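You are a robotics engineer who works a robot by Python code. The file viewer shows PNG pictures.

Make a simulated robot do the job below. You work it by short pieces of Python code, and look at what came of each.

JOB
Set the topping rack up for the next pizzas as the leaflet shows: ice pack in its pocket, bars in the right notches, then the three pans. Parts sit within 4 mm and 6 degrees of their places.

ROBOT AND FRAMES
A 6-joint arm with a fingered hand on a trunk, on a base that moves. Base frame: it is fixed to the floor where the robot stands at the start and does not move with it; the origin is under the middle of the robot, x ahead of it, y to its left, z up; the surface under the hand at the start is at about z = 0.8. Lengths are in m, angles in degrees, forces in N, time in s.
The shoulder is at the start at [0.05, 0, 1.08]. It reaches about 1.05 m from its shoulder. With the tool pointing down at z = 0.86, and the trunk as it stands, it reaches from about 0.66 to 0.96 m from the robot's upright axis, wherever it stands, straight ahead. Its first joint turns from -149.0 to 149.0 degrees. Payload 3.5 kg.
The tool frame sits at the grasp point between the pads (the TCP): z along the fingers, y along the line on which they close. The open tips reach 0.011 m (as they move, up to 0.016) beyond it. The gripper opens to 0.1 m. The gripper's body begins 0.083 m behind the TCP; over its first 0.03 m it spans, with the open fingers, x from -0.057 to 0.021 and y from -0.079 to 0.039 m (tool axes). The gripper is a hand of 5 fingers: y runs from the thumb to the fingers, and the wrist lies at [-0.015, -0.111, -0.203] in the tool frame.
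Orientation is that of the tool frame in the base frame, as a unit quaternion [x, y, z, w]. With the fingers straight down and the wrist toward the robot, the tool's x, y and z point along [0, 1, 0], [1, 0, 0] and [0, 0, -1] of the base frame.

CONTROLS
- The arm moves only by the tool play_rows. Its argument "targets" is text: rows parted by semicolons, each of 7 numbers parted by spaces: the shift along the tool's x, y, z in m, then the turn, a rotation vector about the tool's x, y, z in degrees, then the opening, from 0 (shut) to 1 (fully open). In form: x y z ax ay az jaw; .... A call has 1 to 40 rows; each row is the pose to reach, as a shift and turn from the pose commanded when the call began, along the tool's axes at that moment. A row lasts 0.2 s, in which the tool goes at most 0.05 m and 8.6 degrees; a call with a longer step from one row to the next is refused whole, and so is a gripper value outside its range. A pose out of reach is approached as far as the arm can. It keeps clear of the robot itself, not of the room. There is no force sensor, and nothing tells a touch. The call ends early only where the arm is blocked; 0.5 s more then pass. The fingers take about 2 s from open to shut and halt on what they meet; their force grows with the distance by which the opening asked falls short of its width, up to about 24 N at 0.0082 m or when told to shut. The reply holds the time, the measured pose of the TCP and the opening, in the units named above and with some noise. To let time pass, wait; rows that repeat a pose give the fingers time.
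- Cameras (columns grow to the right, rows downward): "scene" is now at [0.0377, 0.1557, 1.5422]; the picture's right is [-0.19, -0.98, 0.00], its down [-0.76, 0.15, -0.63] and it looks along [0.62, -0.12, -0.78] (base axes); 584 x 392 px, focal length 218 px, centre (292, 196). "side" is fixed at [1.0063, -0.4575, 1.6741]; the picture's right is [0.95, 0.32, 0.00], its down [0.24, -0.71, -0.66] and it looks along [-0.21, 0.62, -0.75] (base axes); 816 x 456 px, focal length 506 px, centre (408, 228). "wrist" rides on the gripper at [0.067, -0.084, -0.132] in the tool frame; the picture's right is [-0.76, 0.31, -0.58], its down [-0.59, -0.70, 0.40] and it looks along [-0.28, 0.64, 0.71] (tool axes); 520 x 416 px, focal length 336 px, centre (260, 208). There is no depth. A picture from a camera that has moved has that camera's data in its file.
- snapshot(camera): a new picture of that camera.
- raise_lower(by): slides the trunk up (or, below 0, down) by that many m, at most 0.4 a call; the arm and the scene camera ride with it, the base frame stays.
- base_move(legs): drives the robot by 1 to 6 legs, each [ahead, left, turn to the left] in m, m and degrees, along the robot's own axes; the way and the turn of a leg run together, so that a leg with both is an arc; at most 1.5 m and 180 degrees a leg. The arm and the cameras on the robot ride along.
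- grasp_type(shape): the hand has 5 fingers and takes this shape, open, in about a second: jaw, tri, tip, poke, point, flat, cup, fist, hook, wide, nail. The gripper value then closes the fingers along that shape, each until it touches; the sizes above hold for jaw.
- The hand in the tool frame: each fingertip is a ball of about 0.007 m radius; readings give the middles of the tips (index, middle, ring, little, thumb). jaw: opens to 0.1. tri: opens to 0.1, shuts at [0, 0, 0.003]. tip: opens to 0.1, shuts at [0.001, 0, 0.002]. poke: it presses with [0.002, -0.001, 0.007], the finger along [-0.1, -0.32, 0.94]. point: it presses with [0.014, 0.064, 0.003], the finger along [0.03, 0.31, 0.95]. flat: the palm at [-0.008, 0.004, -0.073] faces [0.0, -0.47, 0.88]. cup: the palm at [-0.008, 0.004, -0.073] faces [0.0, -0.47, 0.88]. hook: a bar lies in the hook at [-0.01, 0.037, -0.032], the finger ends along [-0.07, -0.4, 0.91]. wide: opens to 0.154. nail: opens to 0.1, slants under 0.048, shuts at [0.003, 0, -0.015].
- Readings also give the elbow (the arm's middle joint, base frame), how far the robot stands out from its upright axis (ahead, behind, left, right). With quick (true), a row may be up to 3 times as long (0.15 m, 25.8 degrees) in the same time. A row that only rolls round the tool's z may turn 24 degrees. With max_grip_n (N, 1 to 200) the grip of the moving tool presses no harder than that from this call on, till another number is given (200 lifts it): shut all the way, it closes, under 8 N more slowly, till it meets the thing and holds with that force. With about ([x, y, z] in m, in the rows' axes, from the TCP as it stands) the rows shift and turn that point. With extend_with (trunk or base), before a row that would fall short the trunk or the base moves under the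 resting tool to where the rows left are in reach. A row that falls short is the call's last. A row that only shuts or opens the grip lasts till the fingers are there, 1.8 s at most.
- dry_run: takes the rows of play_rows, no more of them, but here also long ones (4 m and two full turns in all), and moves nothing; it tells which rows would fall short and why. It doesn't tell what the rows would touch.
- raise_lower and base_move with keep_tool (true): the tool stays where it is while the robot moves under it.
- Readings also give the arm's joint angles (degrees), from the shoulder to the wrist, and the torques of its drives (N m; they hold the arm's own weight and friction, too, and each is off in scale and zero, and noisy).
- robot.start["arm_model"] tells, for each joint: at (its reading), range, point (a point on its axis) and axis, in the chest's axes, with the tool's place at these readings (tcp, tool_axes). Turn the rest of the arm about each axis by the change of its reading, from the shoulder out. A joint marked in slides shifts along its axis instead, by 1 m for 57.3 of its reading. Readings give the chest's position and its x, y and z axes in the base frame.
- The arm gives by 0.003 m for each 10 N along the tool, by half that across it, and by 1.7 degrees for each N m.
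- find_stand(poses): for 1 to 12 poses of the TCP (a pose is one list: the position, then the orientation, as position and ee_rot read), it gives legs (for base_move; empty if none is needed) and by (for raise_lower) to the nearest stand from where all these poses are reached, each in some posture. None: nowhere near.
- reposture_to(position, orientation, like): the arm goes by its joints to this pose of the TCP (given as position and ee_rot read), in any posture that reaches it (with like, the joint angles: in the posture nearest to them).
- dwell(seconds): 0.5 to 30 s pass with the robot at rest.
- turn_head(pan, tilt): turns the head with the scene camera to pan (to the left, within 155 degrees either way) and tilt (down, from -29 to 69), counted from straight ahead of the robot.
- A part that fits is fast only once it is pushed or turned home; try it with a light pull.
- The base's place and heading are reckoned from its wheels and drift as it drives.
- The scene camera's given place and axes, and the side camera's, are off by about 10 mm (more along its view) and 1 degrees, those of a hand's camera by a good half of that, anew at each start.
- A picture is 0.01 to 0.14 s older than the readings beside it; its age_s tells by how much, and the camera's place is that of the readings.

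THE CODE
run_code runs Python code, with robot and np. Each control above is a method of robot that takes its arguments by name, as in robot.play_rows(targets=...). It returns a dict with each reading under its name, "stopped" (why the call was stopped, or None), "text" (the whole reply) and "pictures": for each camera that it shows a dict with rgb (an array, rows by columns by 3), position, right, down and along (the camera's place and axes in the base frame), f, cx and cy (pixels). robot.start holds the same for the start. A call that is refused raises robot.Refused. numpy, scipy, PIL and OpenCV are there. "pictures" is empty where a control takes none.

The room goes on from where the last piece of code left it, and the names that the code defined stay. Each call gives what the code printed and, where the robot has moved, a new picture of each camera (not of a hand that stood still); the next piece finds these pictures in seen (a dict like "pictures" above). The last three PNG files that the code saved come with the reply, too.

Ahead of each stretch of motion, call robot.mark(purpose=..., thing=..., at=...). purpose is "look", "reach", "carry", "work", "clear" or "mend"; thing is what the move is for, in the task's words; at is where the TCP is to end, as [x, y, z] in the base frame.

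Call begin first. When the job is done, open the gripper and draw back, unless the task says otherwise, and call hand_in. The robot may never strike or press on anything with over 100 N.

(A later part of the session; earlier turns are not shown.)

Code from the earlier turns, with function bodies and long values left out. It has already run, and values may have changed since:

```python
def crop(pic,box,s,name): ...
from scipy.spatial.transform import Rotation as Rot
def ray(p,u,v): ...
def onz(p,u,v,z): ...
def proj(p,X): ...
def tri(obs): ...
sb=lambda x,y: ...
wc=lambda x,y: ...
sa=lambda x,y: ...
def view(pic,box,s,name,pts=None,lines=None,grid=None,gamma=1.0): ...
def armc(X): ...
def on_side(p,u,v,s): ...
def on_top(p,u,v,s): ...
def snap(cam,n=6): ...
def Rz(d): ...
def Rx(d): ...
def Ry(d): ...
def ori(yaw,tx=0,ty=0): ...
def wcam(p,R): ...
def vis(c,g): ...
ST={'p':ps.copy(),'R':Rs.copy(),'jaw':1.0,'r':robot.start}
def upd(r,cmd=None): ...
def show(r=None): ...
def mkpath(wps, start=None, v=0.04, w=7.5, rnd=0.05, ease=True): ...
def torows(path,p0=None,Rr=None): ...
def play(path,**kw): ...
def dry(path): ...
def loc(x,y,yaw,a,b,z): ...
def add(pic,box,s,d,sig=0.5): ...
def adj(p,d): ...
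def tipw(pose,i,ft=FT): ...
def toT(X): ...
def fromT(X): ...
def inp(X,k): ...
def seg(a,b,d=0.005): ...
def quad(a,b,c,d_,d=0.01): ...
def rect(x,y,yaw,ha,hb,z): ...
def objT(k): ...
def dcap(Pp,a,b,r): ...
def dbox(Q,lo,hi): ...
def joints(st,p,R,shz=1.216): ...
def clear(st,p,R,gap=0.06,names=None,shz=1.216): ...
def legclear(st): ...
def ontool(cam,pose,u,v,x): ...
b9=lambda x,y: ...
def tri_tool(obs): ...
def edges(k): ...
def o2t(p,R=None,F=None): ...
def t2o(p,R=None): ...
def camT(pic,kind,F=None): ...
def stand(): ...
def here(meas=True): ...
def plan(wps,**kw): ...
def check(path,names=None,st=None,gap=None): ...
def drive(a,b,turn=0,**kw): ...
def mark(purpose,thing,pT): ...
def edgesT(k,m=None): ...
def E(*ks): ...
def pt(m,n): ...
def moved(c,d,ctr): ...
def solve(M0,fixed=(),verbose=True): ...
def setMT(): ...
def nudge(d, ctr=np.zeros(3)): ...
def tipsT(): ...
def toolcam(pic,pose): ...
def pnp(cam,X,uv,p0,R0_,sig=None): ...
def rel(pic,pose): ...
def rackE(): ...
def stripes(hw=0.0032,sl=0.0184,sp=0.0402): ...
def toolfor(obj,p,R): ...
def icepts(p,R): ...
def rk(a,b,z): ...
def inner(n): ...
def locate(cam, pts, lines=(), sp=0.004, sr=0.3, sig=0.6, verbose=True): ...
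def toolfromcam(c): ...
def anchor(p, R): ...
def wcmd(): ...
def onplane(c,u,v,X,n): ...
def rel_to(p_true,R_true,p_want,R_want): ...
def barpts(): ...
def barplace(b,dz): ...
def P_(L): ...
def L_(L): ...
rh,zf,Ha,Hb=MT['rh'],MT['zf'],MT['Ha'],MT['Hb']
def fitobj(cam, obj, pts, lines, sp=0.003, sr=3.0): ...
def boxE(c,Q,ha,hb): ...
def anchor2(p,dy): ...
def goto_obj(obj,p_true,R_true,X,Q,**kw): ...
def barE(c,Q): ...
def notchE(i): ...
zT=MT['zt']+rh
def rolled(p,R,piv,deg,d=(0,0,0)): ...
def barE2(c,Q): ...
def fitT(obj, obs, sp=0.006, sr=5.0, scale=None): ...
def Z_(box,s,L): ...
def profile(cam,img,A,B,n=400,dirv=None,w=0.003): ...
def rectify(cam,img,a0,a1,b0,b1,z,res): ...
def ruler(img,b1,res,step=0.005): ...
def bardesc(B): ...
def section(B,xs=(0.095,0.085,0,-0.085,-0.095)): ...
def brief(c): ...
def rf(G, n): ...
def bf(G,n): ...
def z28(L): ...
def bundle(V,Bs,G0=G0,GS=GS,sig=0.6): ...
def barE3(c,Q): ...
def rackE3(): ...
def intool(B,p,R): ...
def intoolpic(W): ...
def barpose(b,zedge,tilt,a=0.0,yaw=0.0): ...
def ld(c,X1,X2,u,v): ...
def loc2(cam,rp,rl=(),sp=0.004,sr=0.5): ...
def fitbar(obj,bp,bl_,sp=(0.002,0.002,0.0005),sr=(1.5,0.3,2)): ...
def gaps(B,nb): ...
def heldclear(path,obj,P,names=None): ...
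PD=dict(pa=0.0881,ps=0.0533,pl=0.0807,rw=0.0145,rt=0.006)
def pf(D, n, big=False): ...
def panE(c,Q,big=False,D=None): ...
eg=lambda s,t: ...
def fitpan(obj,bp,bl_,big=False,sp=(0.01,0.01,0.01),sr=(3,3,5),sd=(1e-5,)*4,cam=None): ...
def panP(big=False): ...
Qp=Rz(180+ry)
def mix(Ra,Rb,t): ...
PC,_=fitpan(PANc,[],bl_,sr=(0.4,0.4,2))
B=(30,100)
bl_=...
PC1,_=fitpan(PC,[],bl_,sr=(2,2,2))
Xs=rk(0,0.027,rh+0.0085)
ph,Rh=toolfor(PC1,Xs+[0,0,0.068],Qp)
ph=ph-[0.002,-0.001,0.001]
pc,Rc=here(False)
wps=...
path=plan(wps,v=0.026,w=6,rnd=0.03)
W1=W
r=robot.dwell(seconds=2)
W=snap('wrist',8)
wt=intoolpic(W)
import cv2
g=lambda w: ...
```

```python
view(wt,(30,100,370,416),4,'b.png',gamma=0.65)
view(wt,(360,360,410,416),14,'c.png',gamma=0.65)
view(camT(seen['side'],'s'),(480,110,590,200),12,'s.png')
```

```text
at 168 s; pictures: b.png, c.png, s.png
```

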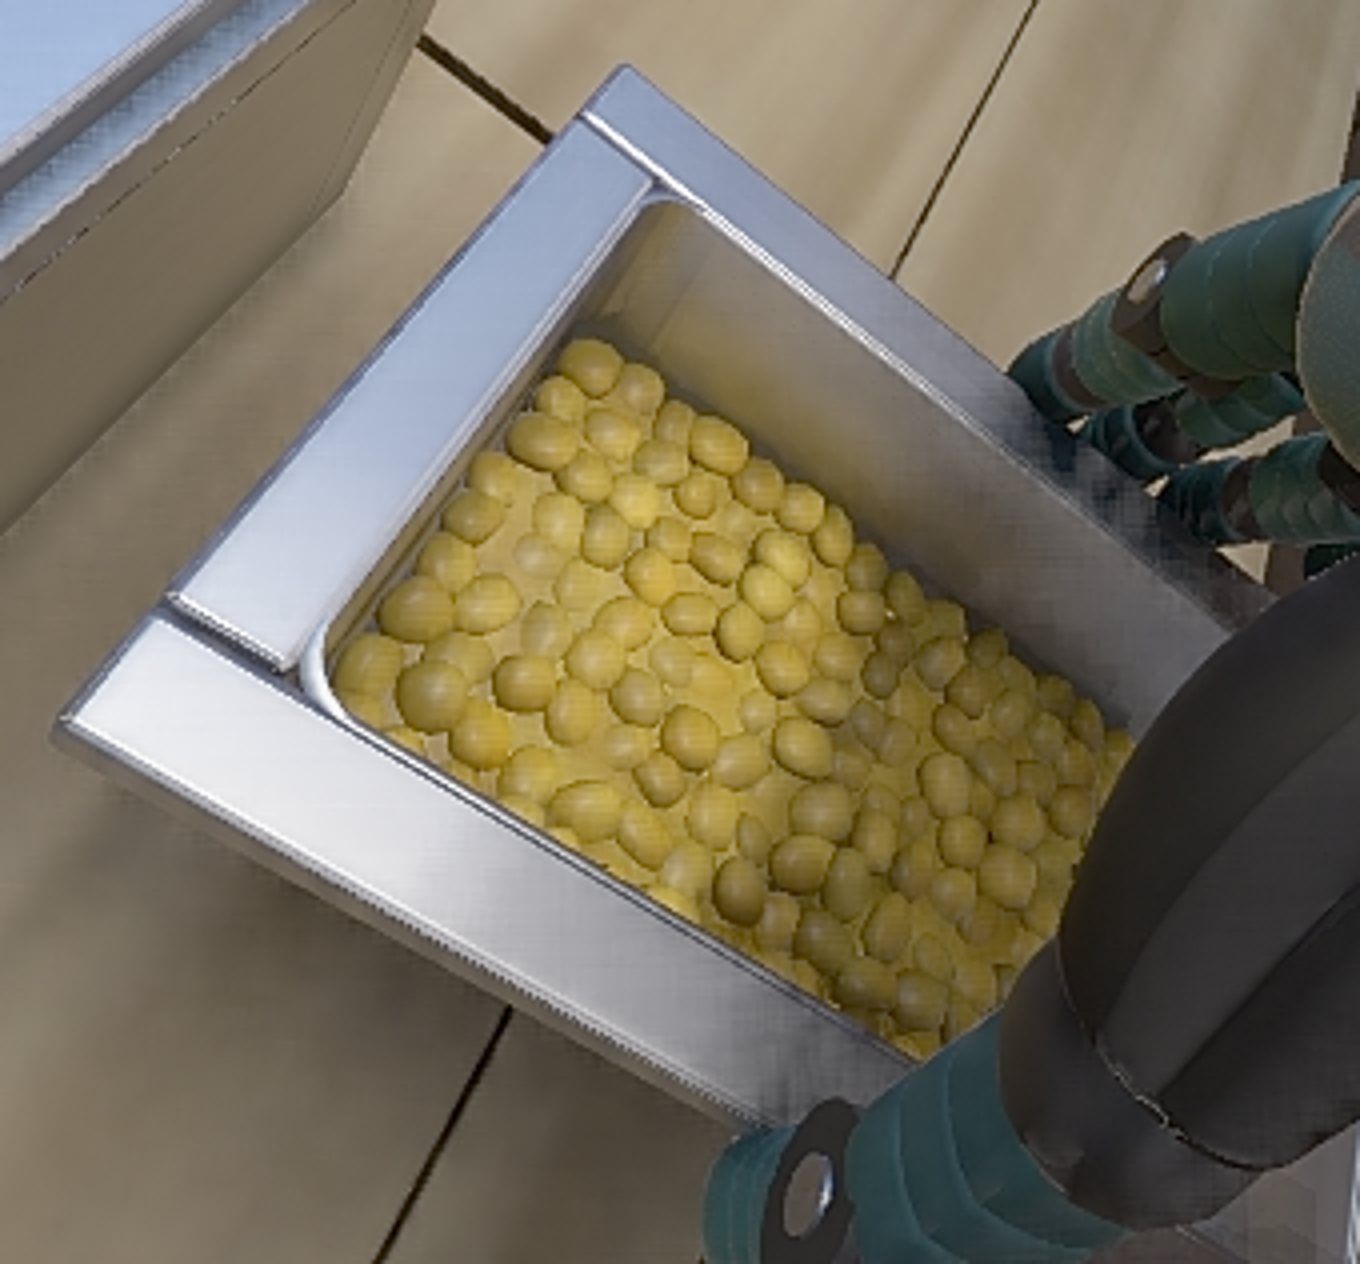

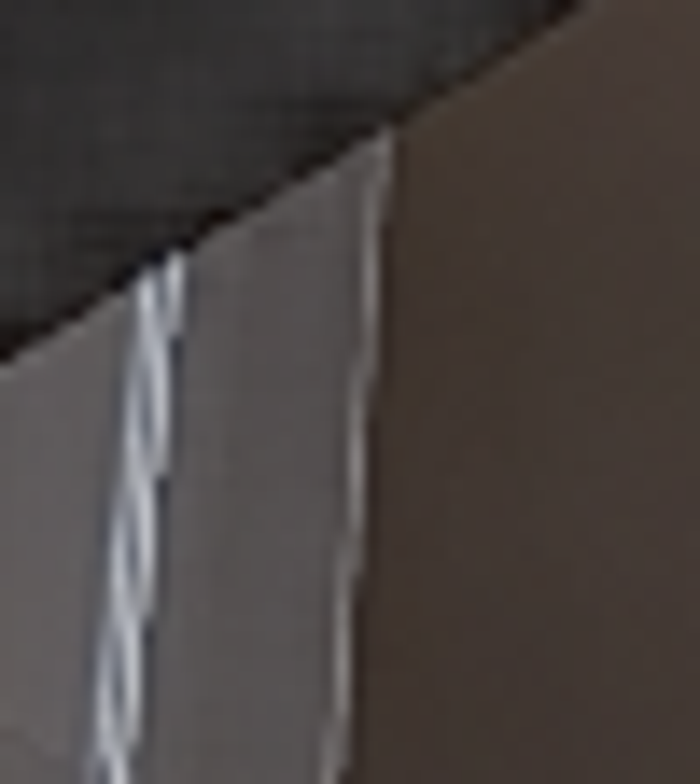

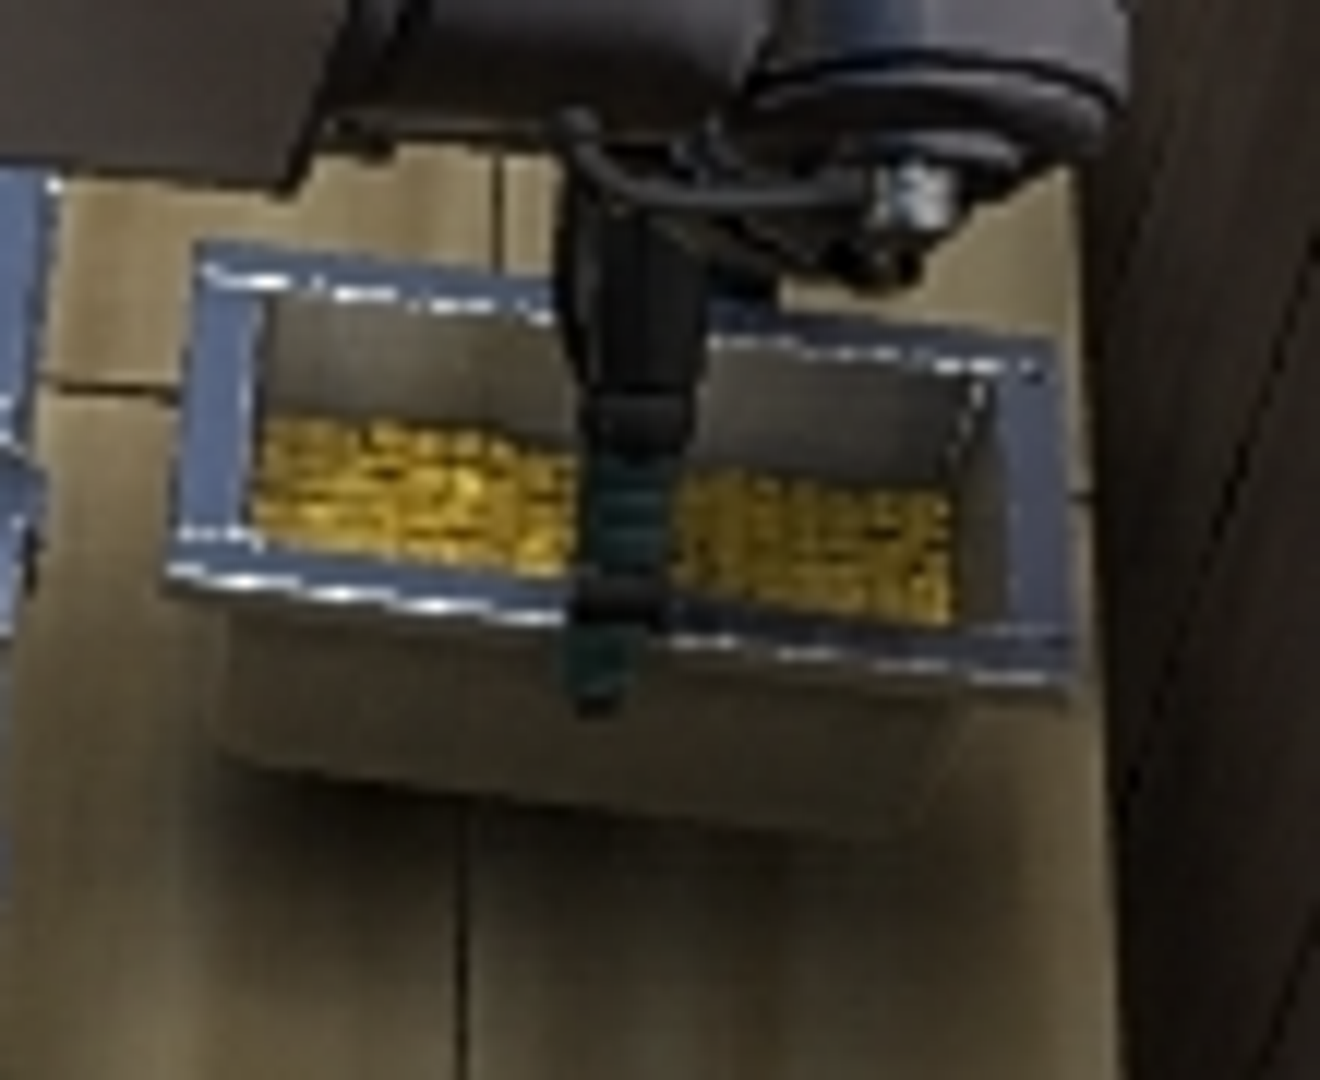

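```python
B=(30,100)
bl_=Z_(B,4,[(*eg('n','t'),617,67),(*eg('n','t'),390,327),(*eg('n','t'),58,715),(*eg('R','t'),65,738),(*eg('R','t'),450,952),(*eg('R','t'),770,1128),(*eg('L','t'),633,65),(*eg('L','t'),893,279),(*eg('L','t'),1275,596)])+Z_((360,360),14,[(*eg('f','t'),392,150),(*eg('f','t'),345,740)])
PC2,_=fitpan(PC,[],bl_,sr=(2,2,2))
print(PC2[0],np.degrees(Rot.from_matrix(PC2[1]@np.diag([1,-1,-1.])).as_rotvec()))
for t in ST['r']['fingertips']: print(np.round(PC2[1].T@(np.array(t)-PC2[0])*1000,1))
```

```text
moved [-0.   1.1  2.4] [-0.55  0.83 -0.24] sd [0.1 0.2 0.4] [0.43 0.31 0.17] {'pa': np.float64(88.1), 'ps': np.float64(53.2), 'pl': 80.7, 'rw': np.float64(13.5), 'rt': np.float64(6.7)} [ 0.7 -0.2 -0.2  0.6  0.  -0.8 -0.1 -0.2  0.3  0.1 -0.1]
[-0.0024 -0.0002 -0.0042] [-0.2592  0.9927 -0.181 ]
[  8.5 -60.3  -2.9]
[ -9.4 -58.9  -6.3]
[-25.  -60.4  -4. ]
[-39.8 -51.5  14.8]
[ 2.3 56.6 -6.5]
at 168 s; pictures: none, as the robot has not moved
```

```python
ph,Rh=toolfor(PC2,Xs+[0,0,0.068],Qp);ph=ph-[0.002,-0.001,0.001];print(ph,np.degrees(Rot.from_matrix(ori(90).T@Rh).as_rotvec()))
pc,Rc=here(False)
wps=[([pc[0]+0.001,pc[1]-0.003,0.978],mix(Rc,Rh,0.3),0),([0.10,0.06,0.988],mix(Rc,Rh,0.7),0),(ph+[0.008,0.002,0.016],Rh,0),(ph,Rh,0)]
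path=plan(wps,v=0.024,w=6,rnd=0.03)
heldclear(path,PC2,panP(),names=['leaf','wall','rack','olive','red'])
mark('carry','corn pan',ph-[0,0,0.057])
r=play(path);show()
W=snap('wrist',8);S=snap('side',8)
wt=intoolpic(W);cw=camT(W,'w');cs=camT(S,'s')
view(wt,(0,0,520,416),2.8,'w.png',lines=panE(*PC2),gamma=0.8)
view(cw,(0,230,240,416),6,'a.png',gamma=0.8)
view(cs,(380,100,510,210),10,'s.png')
```

```text
[-0.0046  0.0285  0.9646] [ 0.2599 -0.9925  0.2646]
held {'wall': (33, 2), 'rack': (12, 15), 'olive': (19, 15)}
err mm [-0.7  0.9  1. ] deg [ 0.17  0.11 -0.22]
  stopped None
  time 171.2
  position [0.7816, 0.4111, 0.9656]
  ee_rot [-0.076, 0.997, 0.0, 0.008]
  finger_gap 0.102
  fingertips [[0.0062, 0.0588, -0.0021], [-0.0108, 0.0591, 0.0025], [-0.0272, 0.0584, -0.0011], [-0.0423, 0.0514, -0.0185], [0.0007, -0.0573, 0.0033]]
  joint angles [-17.9, 84.8, 0.0, 2.7, 37.0, -79.3, -85.9]
  joint torques [0.47, 15.24, 0.8, -2.36, 1.19, 0.15, 0.14]
  trunk travel left (down, up) [-0.712, -0.002]
  robot x, y, heading [0.2601, 0.1319, 0.6]
  chest position [0.2619, 0.1367, 1.2167]
at 171 s; pictures: scene, wrist, side, w.png, a.png, s.png
```

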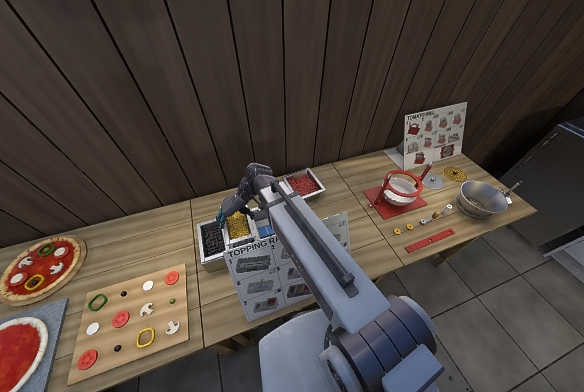

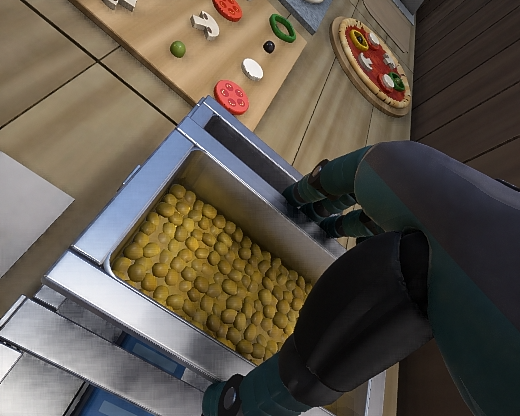

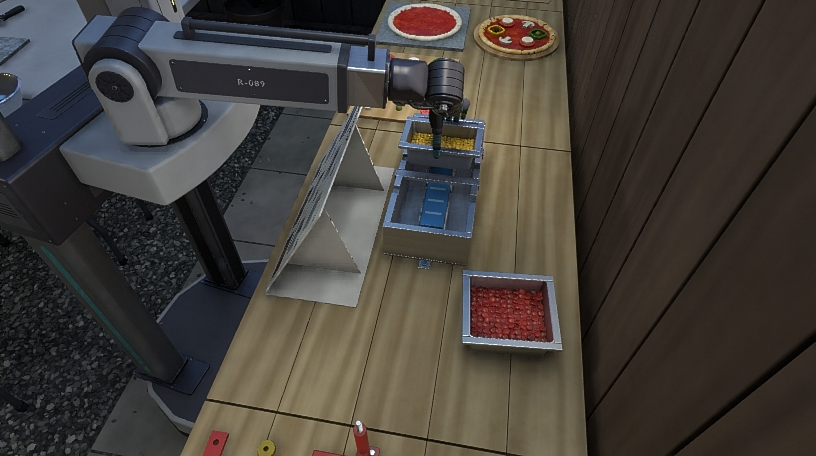

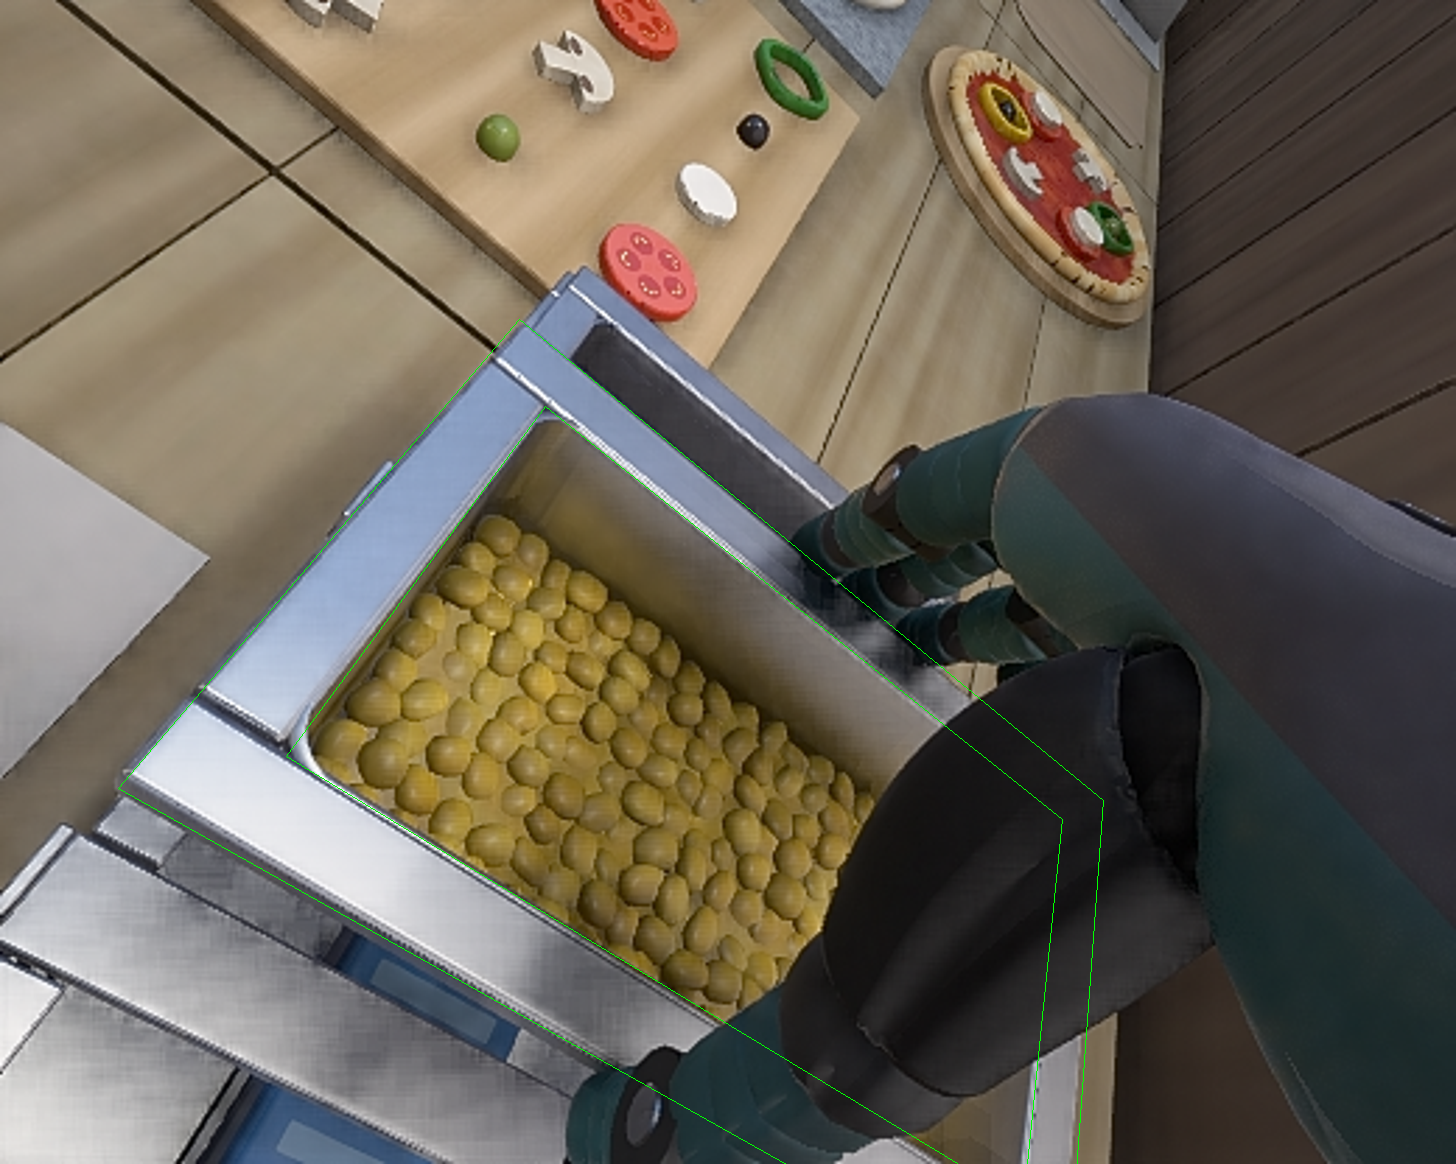

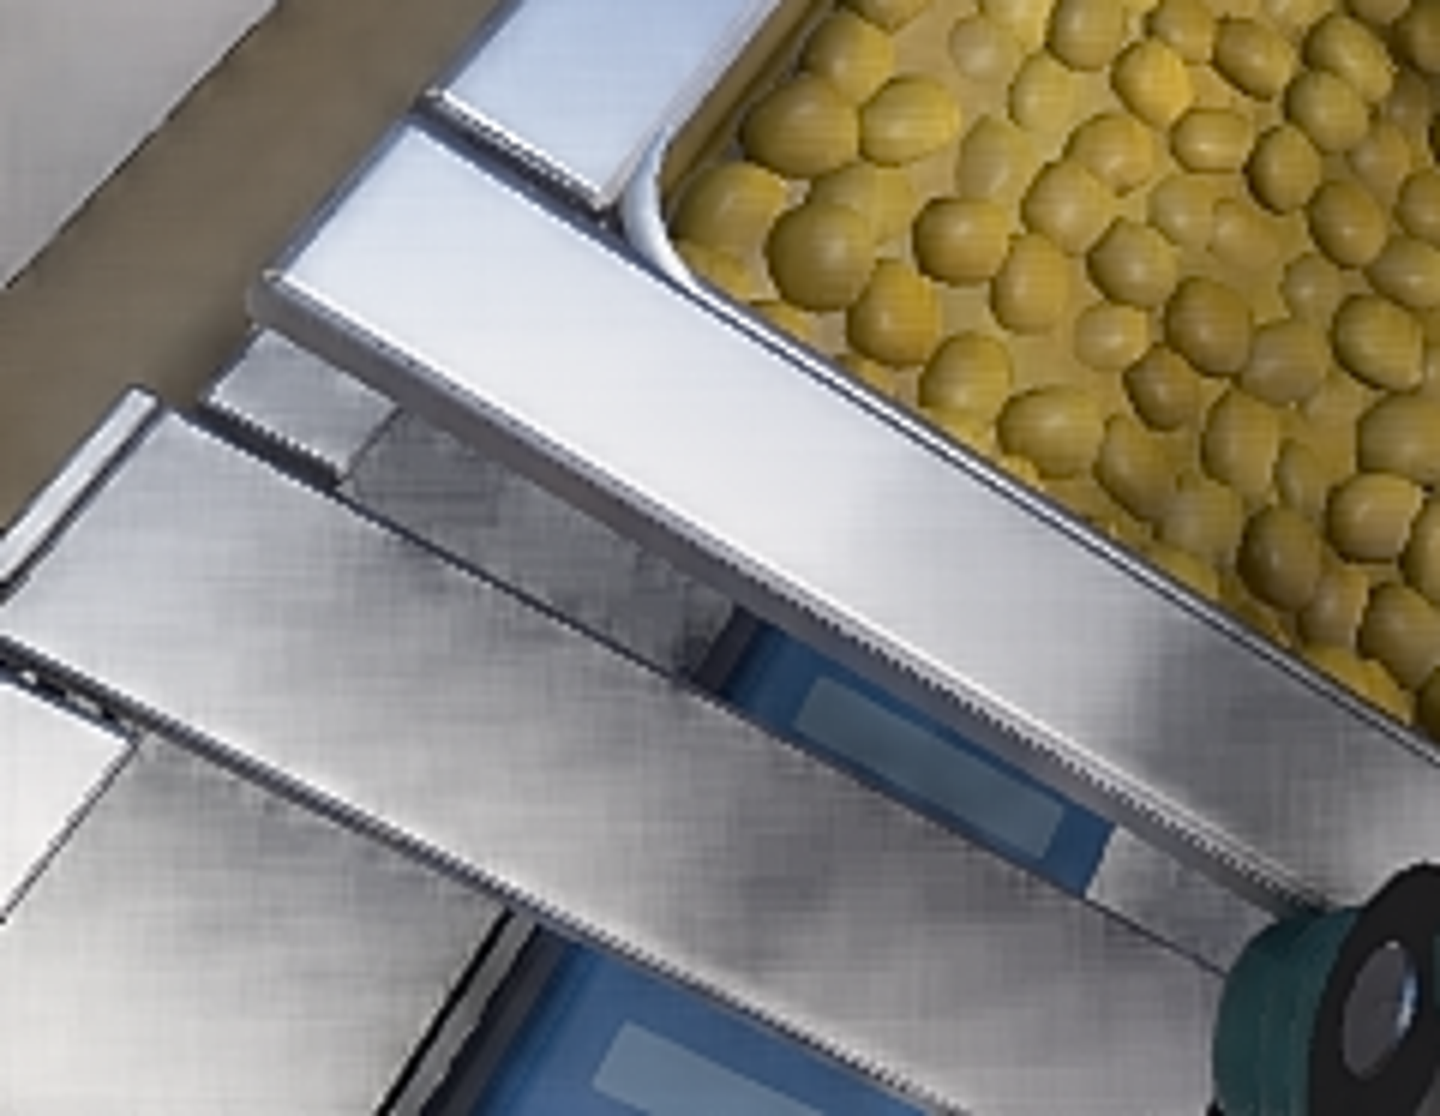

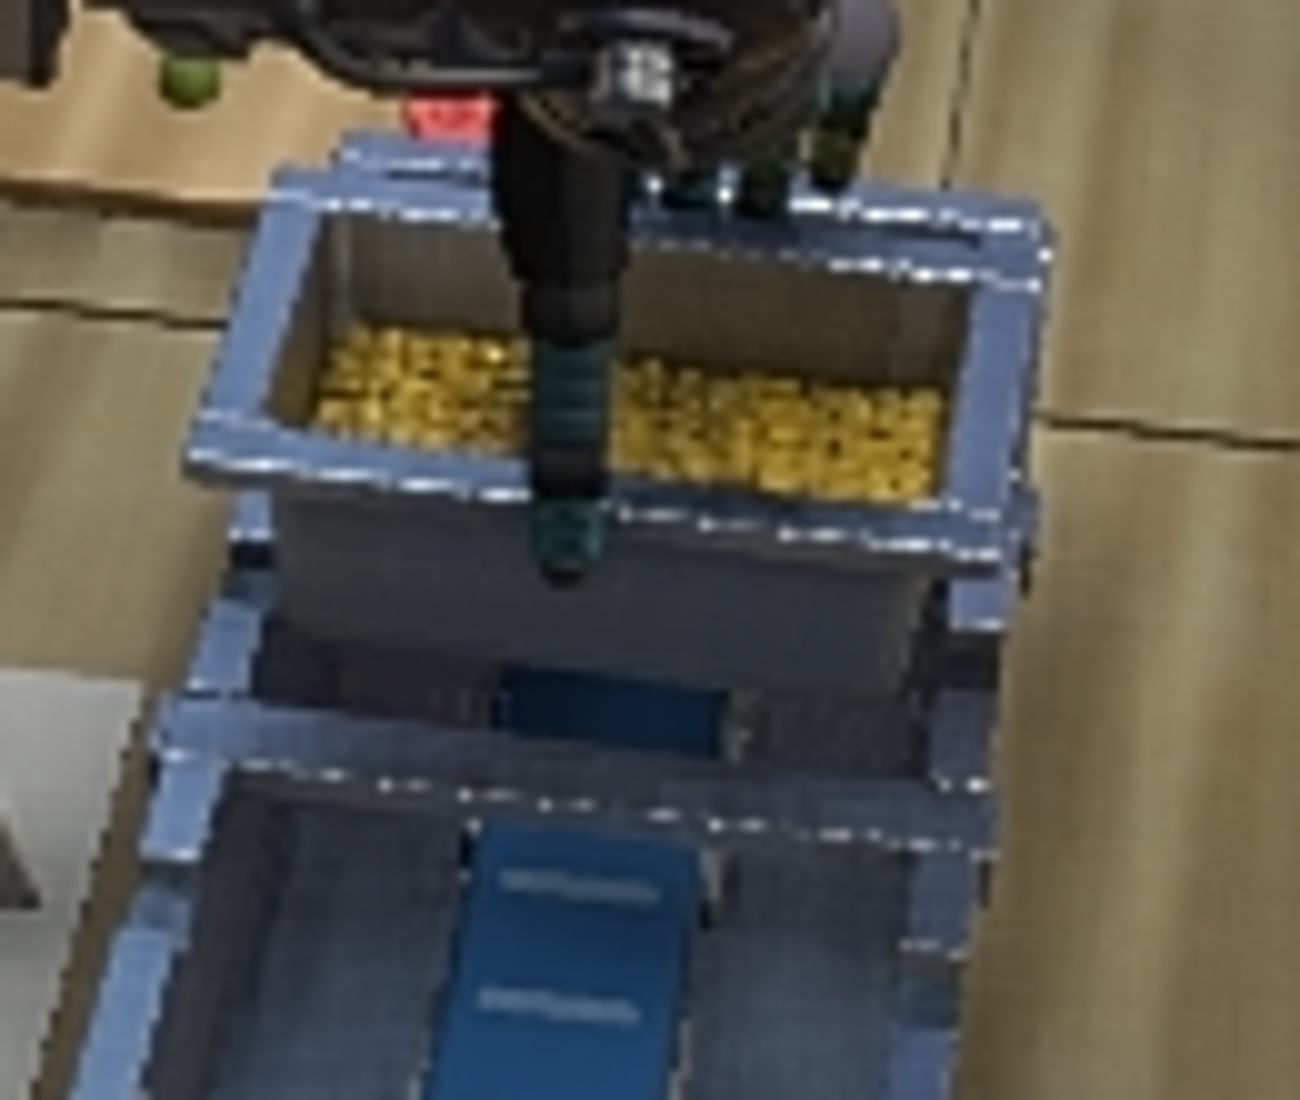

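```python
A=(0,230)
rp=Z_(A,6,[('n4o',198,405),('n4i',340,483),('n5i',143,735)])+z28([('CoNL',568,272)])
rl=Z_(A,6,[('CiNL','CiNR',3,922),('CoNL','CoNR',255,330),('CiNL','CiNR',398,410)])
c,pt_,Rt_=loc2(cw,rp,rl,sr=0.3)
bl_=Z_(A,6,[(*eg('n','t'),503,0),(*eg('n','t'),260,272),(*eg('R','t'),275,297),(*eg('R','t'),800,607),(*eg('R','t'),1300,903)])+z28([(*eg('n','t'),515,327),(*eg('L','t'),530,326),(*eg('L','t'),780,533),(*eg('f','t'),1082,1045),(*eg('f','t'),1076,1150)])
PC3,_=fitpan(PC2,[],bl_,sp=(0.001,)*3,sr=(1,1,1))
pw=pt_+Rt_@PC3[0];print('pan',pw,np.degrees(Rot.from_matrix(Rt_@PC3[1]).as_euler('ZYX')))
for nm,(u,v) in {'barL1':(340,490),'barL2':(1220,972),'barR1':(150,735),'barR2':(950,1112)}.items():
    print(nm,np.round(onz(c,A[0]+u/6,A[1]+v/6,zT),4))
for t in ST['r']['fingertips']: print(np.round(PC3[1].T@(np.array(t)-PC3[0])*1000,1))
```

```text
shift mm [2.9 0.7 0. ] turn [-0.2  -0.06 -0.01] rms 0.59 sd [1.1 0.9 1.5]
[ 0.4 -0.5  0.5 -0.6 -0.6  1.2 -0.4  0.1 -0.3  0.8 -0.2]
tool [-0.003   0.0289  0.9668] cmd [-0.0046  0.0285  0.9646] [ 0.1  -0.02  0.01]
moved [ 0.4 -0.2  0.1] [0.1  0.02 0.8 ] sd [0.1 0.3 0.4] [0.53 0.37 0.15] {'pa': np.float64(88.1), 'ps': np.float64(53.2), 'pl': 80.7, 'rw': np.float64(13.5), 'rt': np.float64(6.7)} [ 0.2  0.  -0.4  0.   0.5 -0.2  0.4 -0.5 -0.5  0.4]
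pan [-0.001   0.0285  0.9709] [179.1256   0.003   -0.0163]
barL1 [-0.0781 -0.0156  0.8933]
barL2 [ 0.0191 -0.0161  0.8933]
barR1 [-0.0782 -0.0377  0.8933]
barR2 [-0.0013 -0.0367  0.8933]
[  8.8 -59.1  -2.3]
[ -8.2 -59.6  -6.6]
[-24.6 -59.1  -2.7]
[-39.5 -52.3  15. ]
[ 2.  56.9 -7.2]
at 171 s; pictures: none, as the robot has not moved
```

```python
Qd=Rx(3.2)@Rz(-0.2)@Qp
Xd=np.array([0.0,0.0268,zT+0.0205])
pe,Re=goto_obj(PC3,pt_,Rt_,Xd,Qd)
pc,Rc=here(False)
pm,Rm=goto_obj(PC3,pt_,Rt_,Xd+[0,0.0003,0.04],Rz(-0.2)@Qp)
path=plan([(pm,Rm,0),(pe,Re,0)],v=0.011,rnd=0.004)
check(path,names=['leaf'],gap=0.107)
mark('carry','corn pan',pe)
r=play(path);show()
W=snap('wrist',8);S=snap('side',8)
wt=intoolpic(W);cw=camT(W,'w');cs=camT(S,'s')
view(wt,(0,0,520,416),2.8,'w.png',lines=panE(*PC3),gamma=0.8)
view(cw,(0,230,240,416),6,'a.png',gamma=0.8)
view(cs,(380,100,510,210),10,'s.png')
```

```text
rows 7 L 0.532 0.54 j6 75 79 j7 -92 -86 {'leaf': (26, 'boom', 6)}
err mm [-0.7  0.6  2.2] deg [-0.13 -0.05 -0.21]
  stopped None
  time 172.9
  position [0.7829, 0.4095, 0.9097]
  ee_rot [-0.081, 0.996, 0.025, 0.007]
  finger_gap 0.1015
  fingertips [[0.0068, 0.0574, -0.0012], [-0.0114, 0.058, 0.0035], [-0.027, 0.0591, 0.0], [-0.0423, 0.0514, -0.0185], [-0.0012, -0.0585, 0.003]]
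  joint angles [-16.6, 78.1, 0.0, 3.3, 41.0, -75.2, -92.4]
  joint torques [0.64, 16.11, 0.79, -5.54, 1.29, -0.03, 0.05]
  trunk travel left (down, up) [-0.712, -0.002]
  robot x, y, heading [0.2601, 0.1319, 0.6]
  chest position [0.2622, 0.1365, 1.2178]
at 173 s; pictures: scene, wrist, side, w.png, a.png, s.png
```

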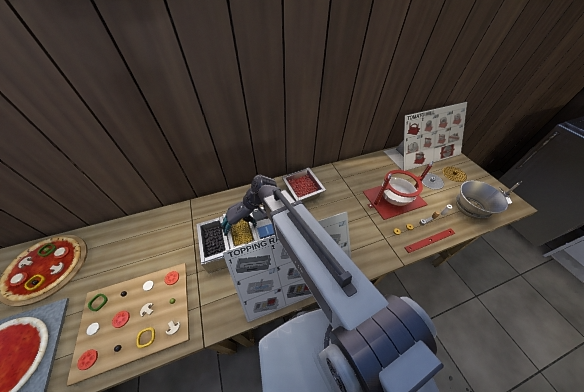

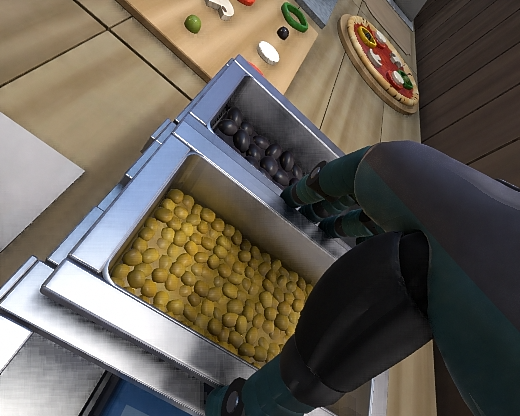

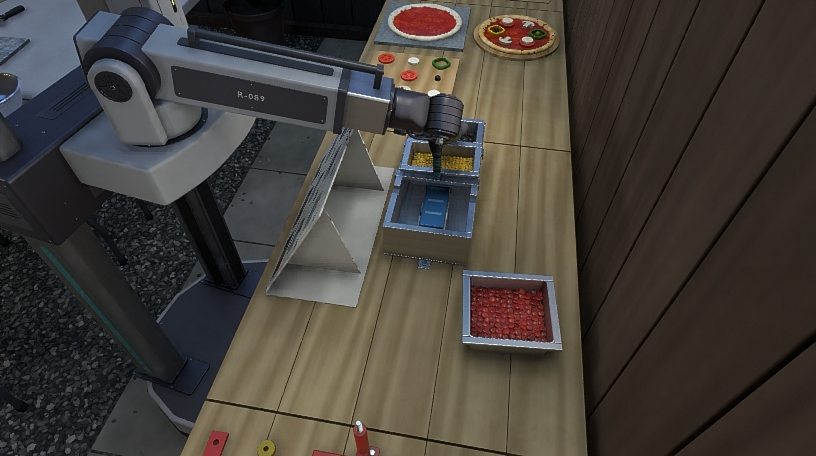

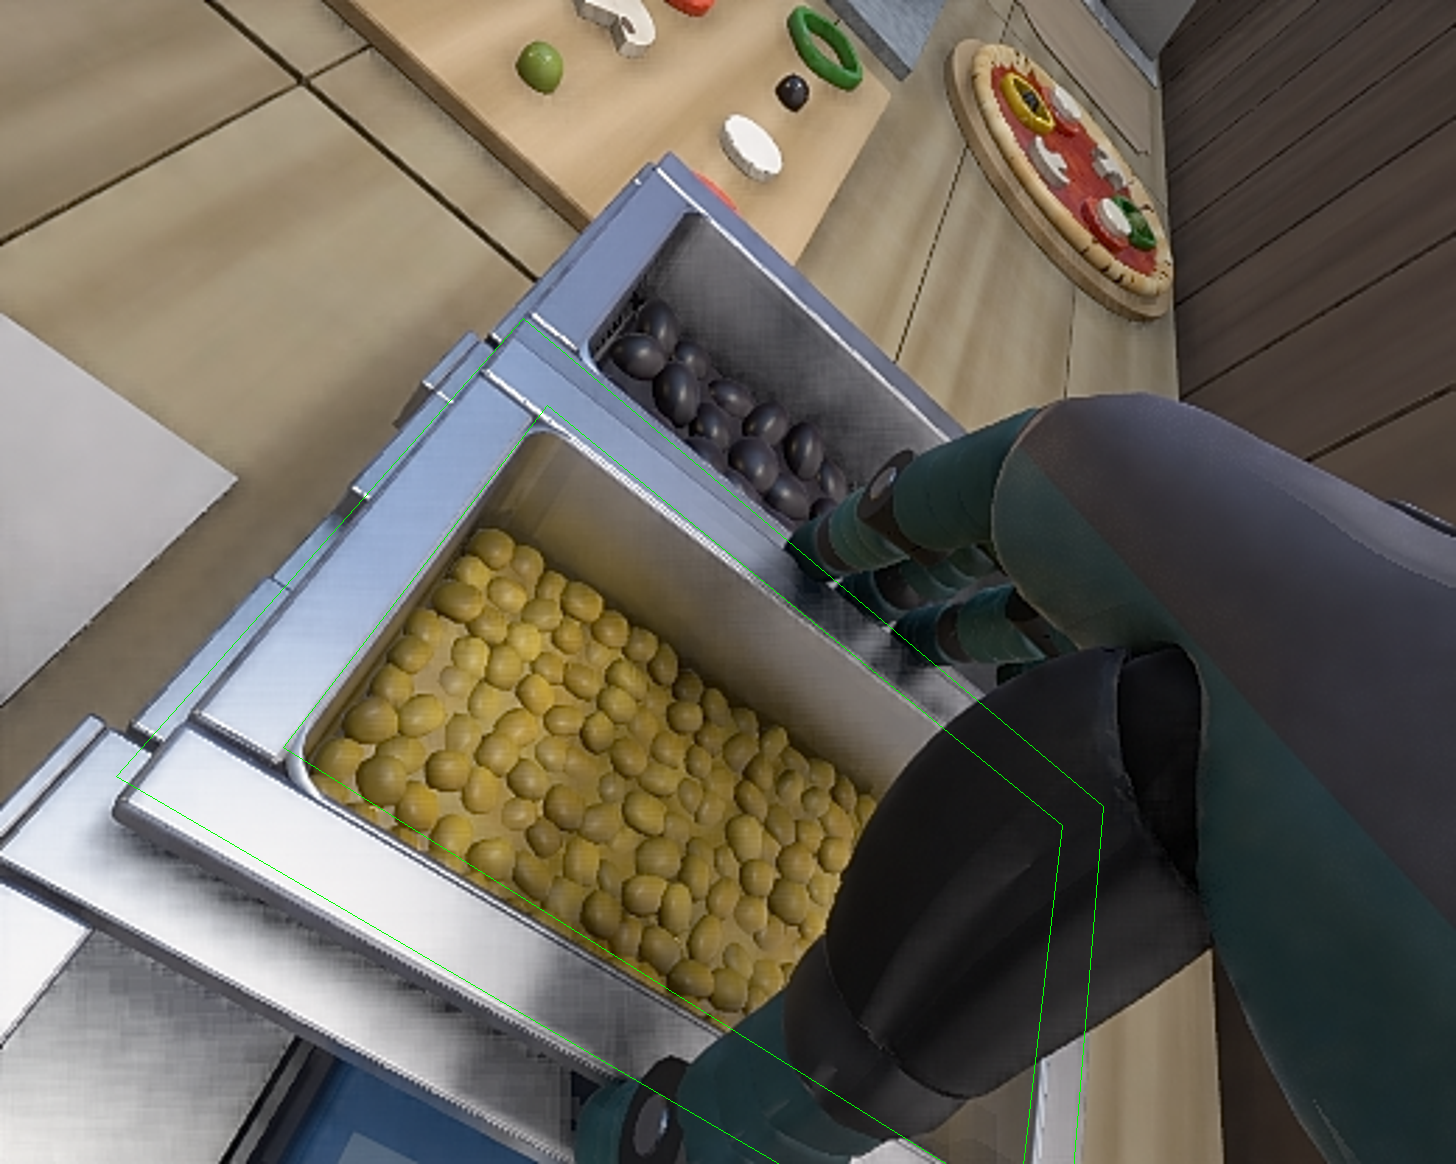

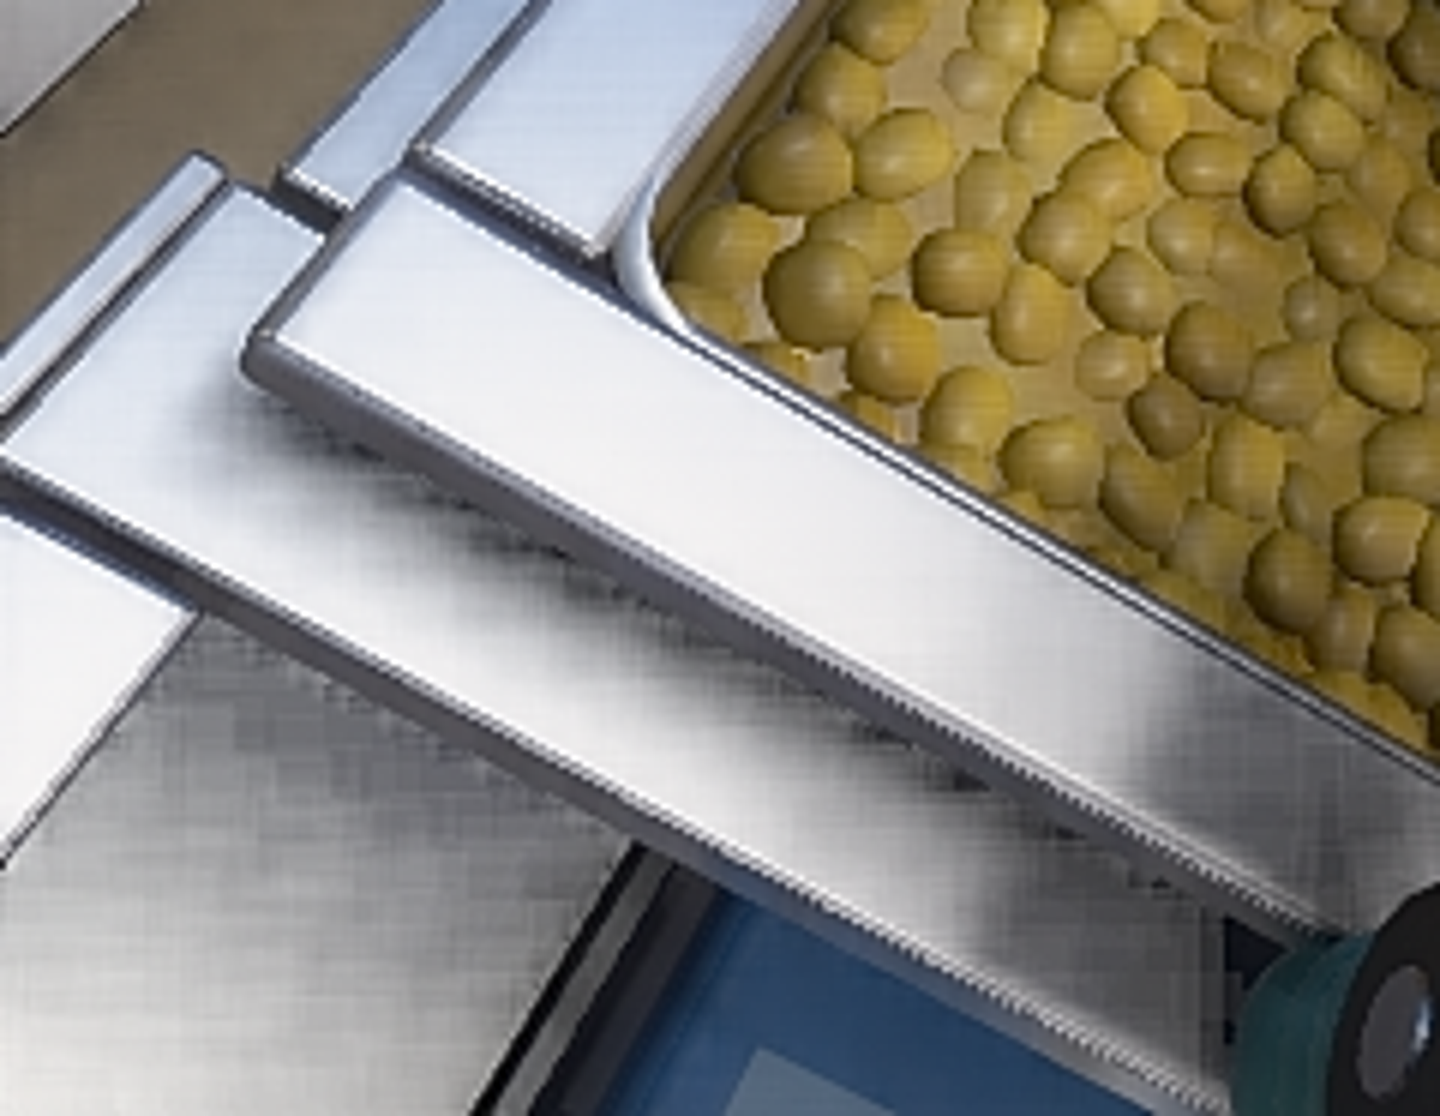

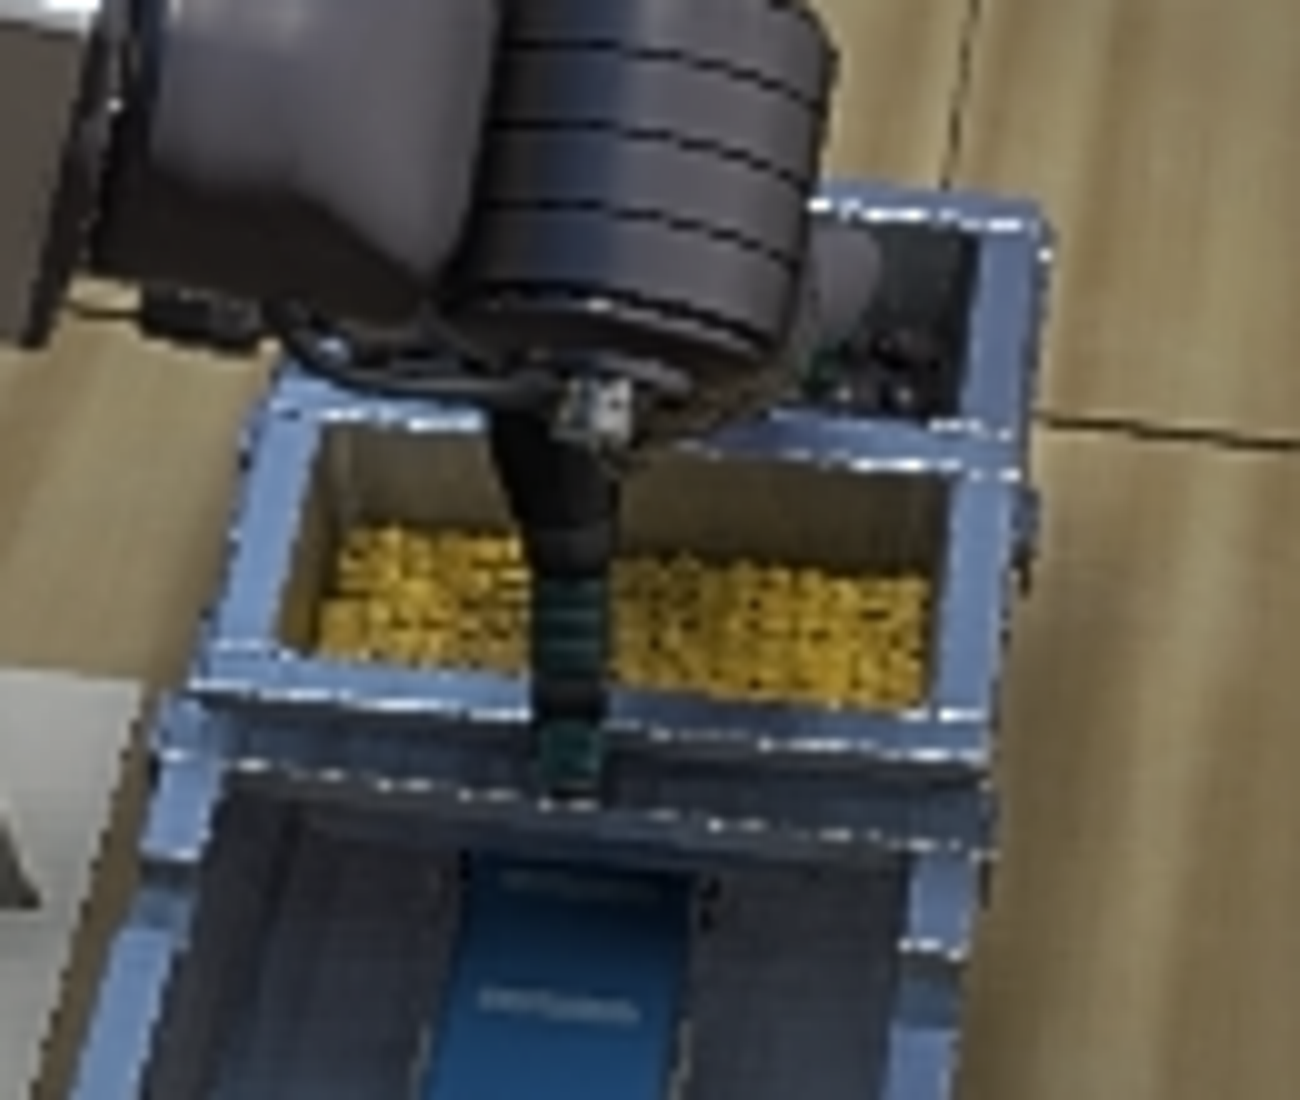

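```python
A=(0,230)
rp=Z_(A,6,[('n4o',276,176),('n5i',205,612)])+z28([('n0o',487,340),('n2o',349,489),('n3o',272,580)])
rl=Z_(A,6,[('CiNL','CiNR',3,868),('CoNL','CoNR',430,0)])+z28([('CoNL','CoNR',640,178)])
c,pt_,Rt_=loc2(cw,rp,rl,sr=0.3)
bl_=Z_(A,6,[(*eg('n','t'),532,0),(*eg('n','t'),255,335),(*eg('R','t'),270,356),(*eg('R','t'),800,648),(*eg('R','t'),1300,925)])+z28([(*eg('n','t'),503,342),(*eg('L','t'),520,340),(*eg('L','t'),700,480),(*eg('f','t'),1086,1040),(*eg('f','t'),1080,1150)])
PC4,_=fitpan(PC3,[],bl_,sp=(0.002,)*3,sr=(1.5,1.5,2))
pw=pt_+Rt_@PC4[0];print('pan',pw,np.degrees(Rot.from_matrix(Rt_@PC4[1]).as_euler('ZYX')))
print([np.round(pt_+Rt_@np.array(t)-[0,0,0.007+zT],4) for t in ST['r']['fingertips']])
for n in('nRt','nLt','fRt','fLt'): print(n,np.round(pw+Rt_@PC4[1]@pf(PD,n)-[0,0,zT],4))
for nm,(u,v) in {'barL':(240,185),'barR1':(150,552),'barR2':(1220,1112)}.items():
    print(nm,np.round(onz(c,A[0]+u/6,A[1]+v/6,zT),4))
```

```text
shift mm [ 2.8 -1.9 -1.2] turn [ 0.26 -0.03  0.28] rms 0.88 sd [0.8 0.7 1. ]
[ 1.2 -0.1 -0.2  0.1  0.7 -0.5 -0.   0.5 -1.9 -0.1 -0.6  1.8 -0.8]
tool [-0.0014  0.0271  0.9087] cmd [-0.0035  0.027   0.9075] [ 0.28 -0.    0.15]
moved [-0.8 -0.7  1.1] [ 0.15 -0.7  -1.04] sd [0.1 0.3 0.5] [0.73 0.49 0.16] {'pa': np.float64(88.1), 'ps': np.float64(53.2), 'pl': 80.7, 'rw': np.float64(13.5), 'rt': np.float64(6.7)} [-0.3  0.4 -0.3 -0.   0.4 -0.1  0.5 -0.6 -0.3  0.2]
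pan [0.0014 0.0258 0.9116] [-179.1477    0.7256   -3.2064]
[array([-0.0087,  0.0843,  0.0127]), array([0.0096, 0.0853, 0.0083]), array([0.0251, 0.0863, 0.0122]), array([0.0401, 0.0777, 0.0305]), array([ 0.0003, -0.0312,  0.0021])]
nRt [-0.0859 -0.0286  0.0142]
nLt [-0.0876  0.0776  0.0201]
fRt [ 0.0903 -0.026   0.0164]
fLt [0.0886 0.0802 0.0224]
barL [-0.0933 -0.0166  0.8933]
barR1 [-0.083  -0.037   0.8933]
barR2 [-0.0039 -0.0364  0.8933]
at 173 s; pictures: none, as the robot has not moved
```

```python
pc,Rc=here(False);pe=pc+[-0.001,0.0012,-0.0003];Re=Rz(-0.6)@Rc
mark('carry','corn pan',pe)
path=[(*t2o(pe,Re),j) for j in (0,0.68,0.705,0.75)]
r=play(path);show()
W=snap('wrist',8);S=snap('side',8)
wt=intoolpic(W);cw=camT(W,'w');cs=camT(S,'s')
view(cw,(0,0,520,416),2.8,'w.png',gamma=0.8)
view(wt,(0,230,240,416),6,'a.png',gamma=0.8)
view(cs,(380,100,510,210),10,'s.png')
```

```text
err mm [-1.7  0.4  2. ] deg [-0.13 -0.04  0.04]
  stopped None
  time 174.6
  position [0.7807, 0.4103, 0.9092]
  ee_rot [-0.078, 0.997, 0.025, 0.007]
  finger_gap 0.1141
  fingertips [[0.0054, 0.0627, -0.0038], [-0.0114, 0.0651, -0.0003], [-0.0268, 0.0649, -0.0046], [-0.0429, 0.0598, -0.0248], [0.0003, -0.0662, -0.0009]]
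  joint angles [-16.8, 78.1, 0.0, 3.1, 40.9, -74.7, -91.9]
  joint torques [0.87, 13.67, 0.58, -5.04, 0.94, 0.02, 0.09]
  trunk travel left (down, up) [-0.712, -0.002]
  robot x, y, heading [0.2601, 0.1319, 0.6]
  chest position [0.262, 0.1364, 1.2178]
at 175 s; pictures: scene, wrist, side, w.png, a.png, s.png
```

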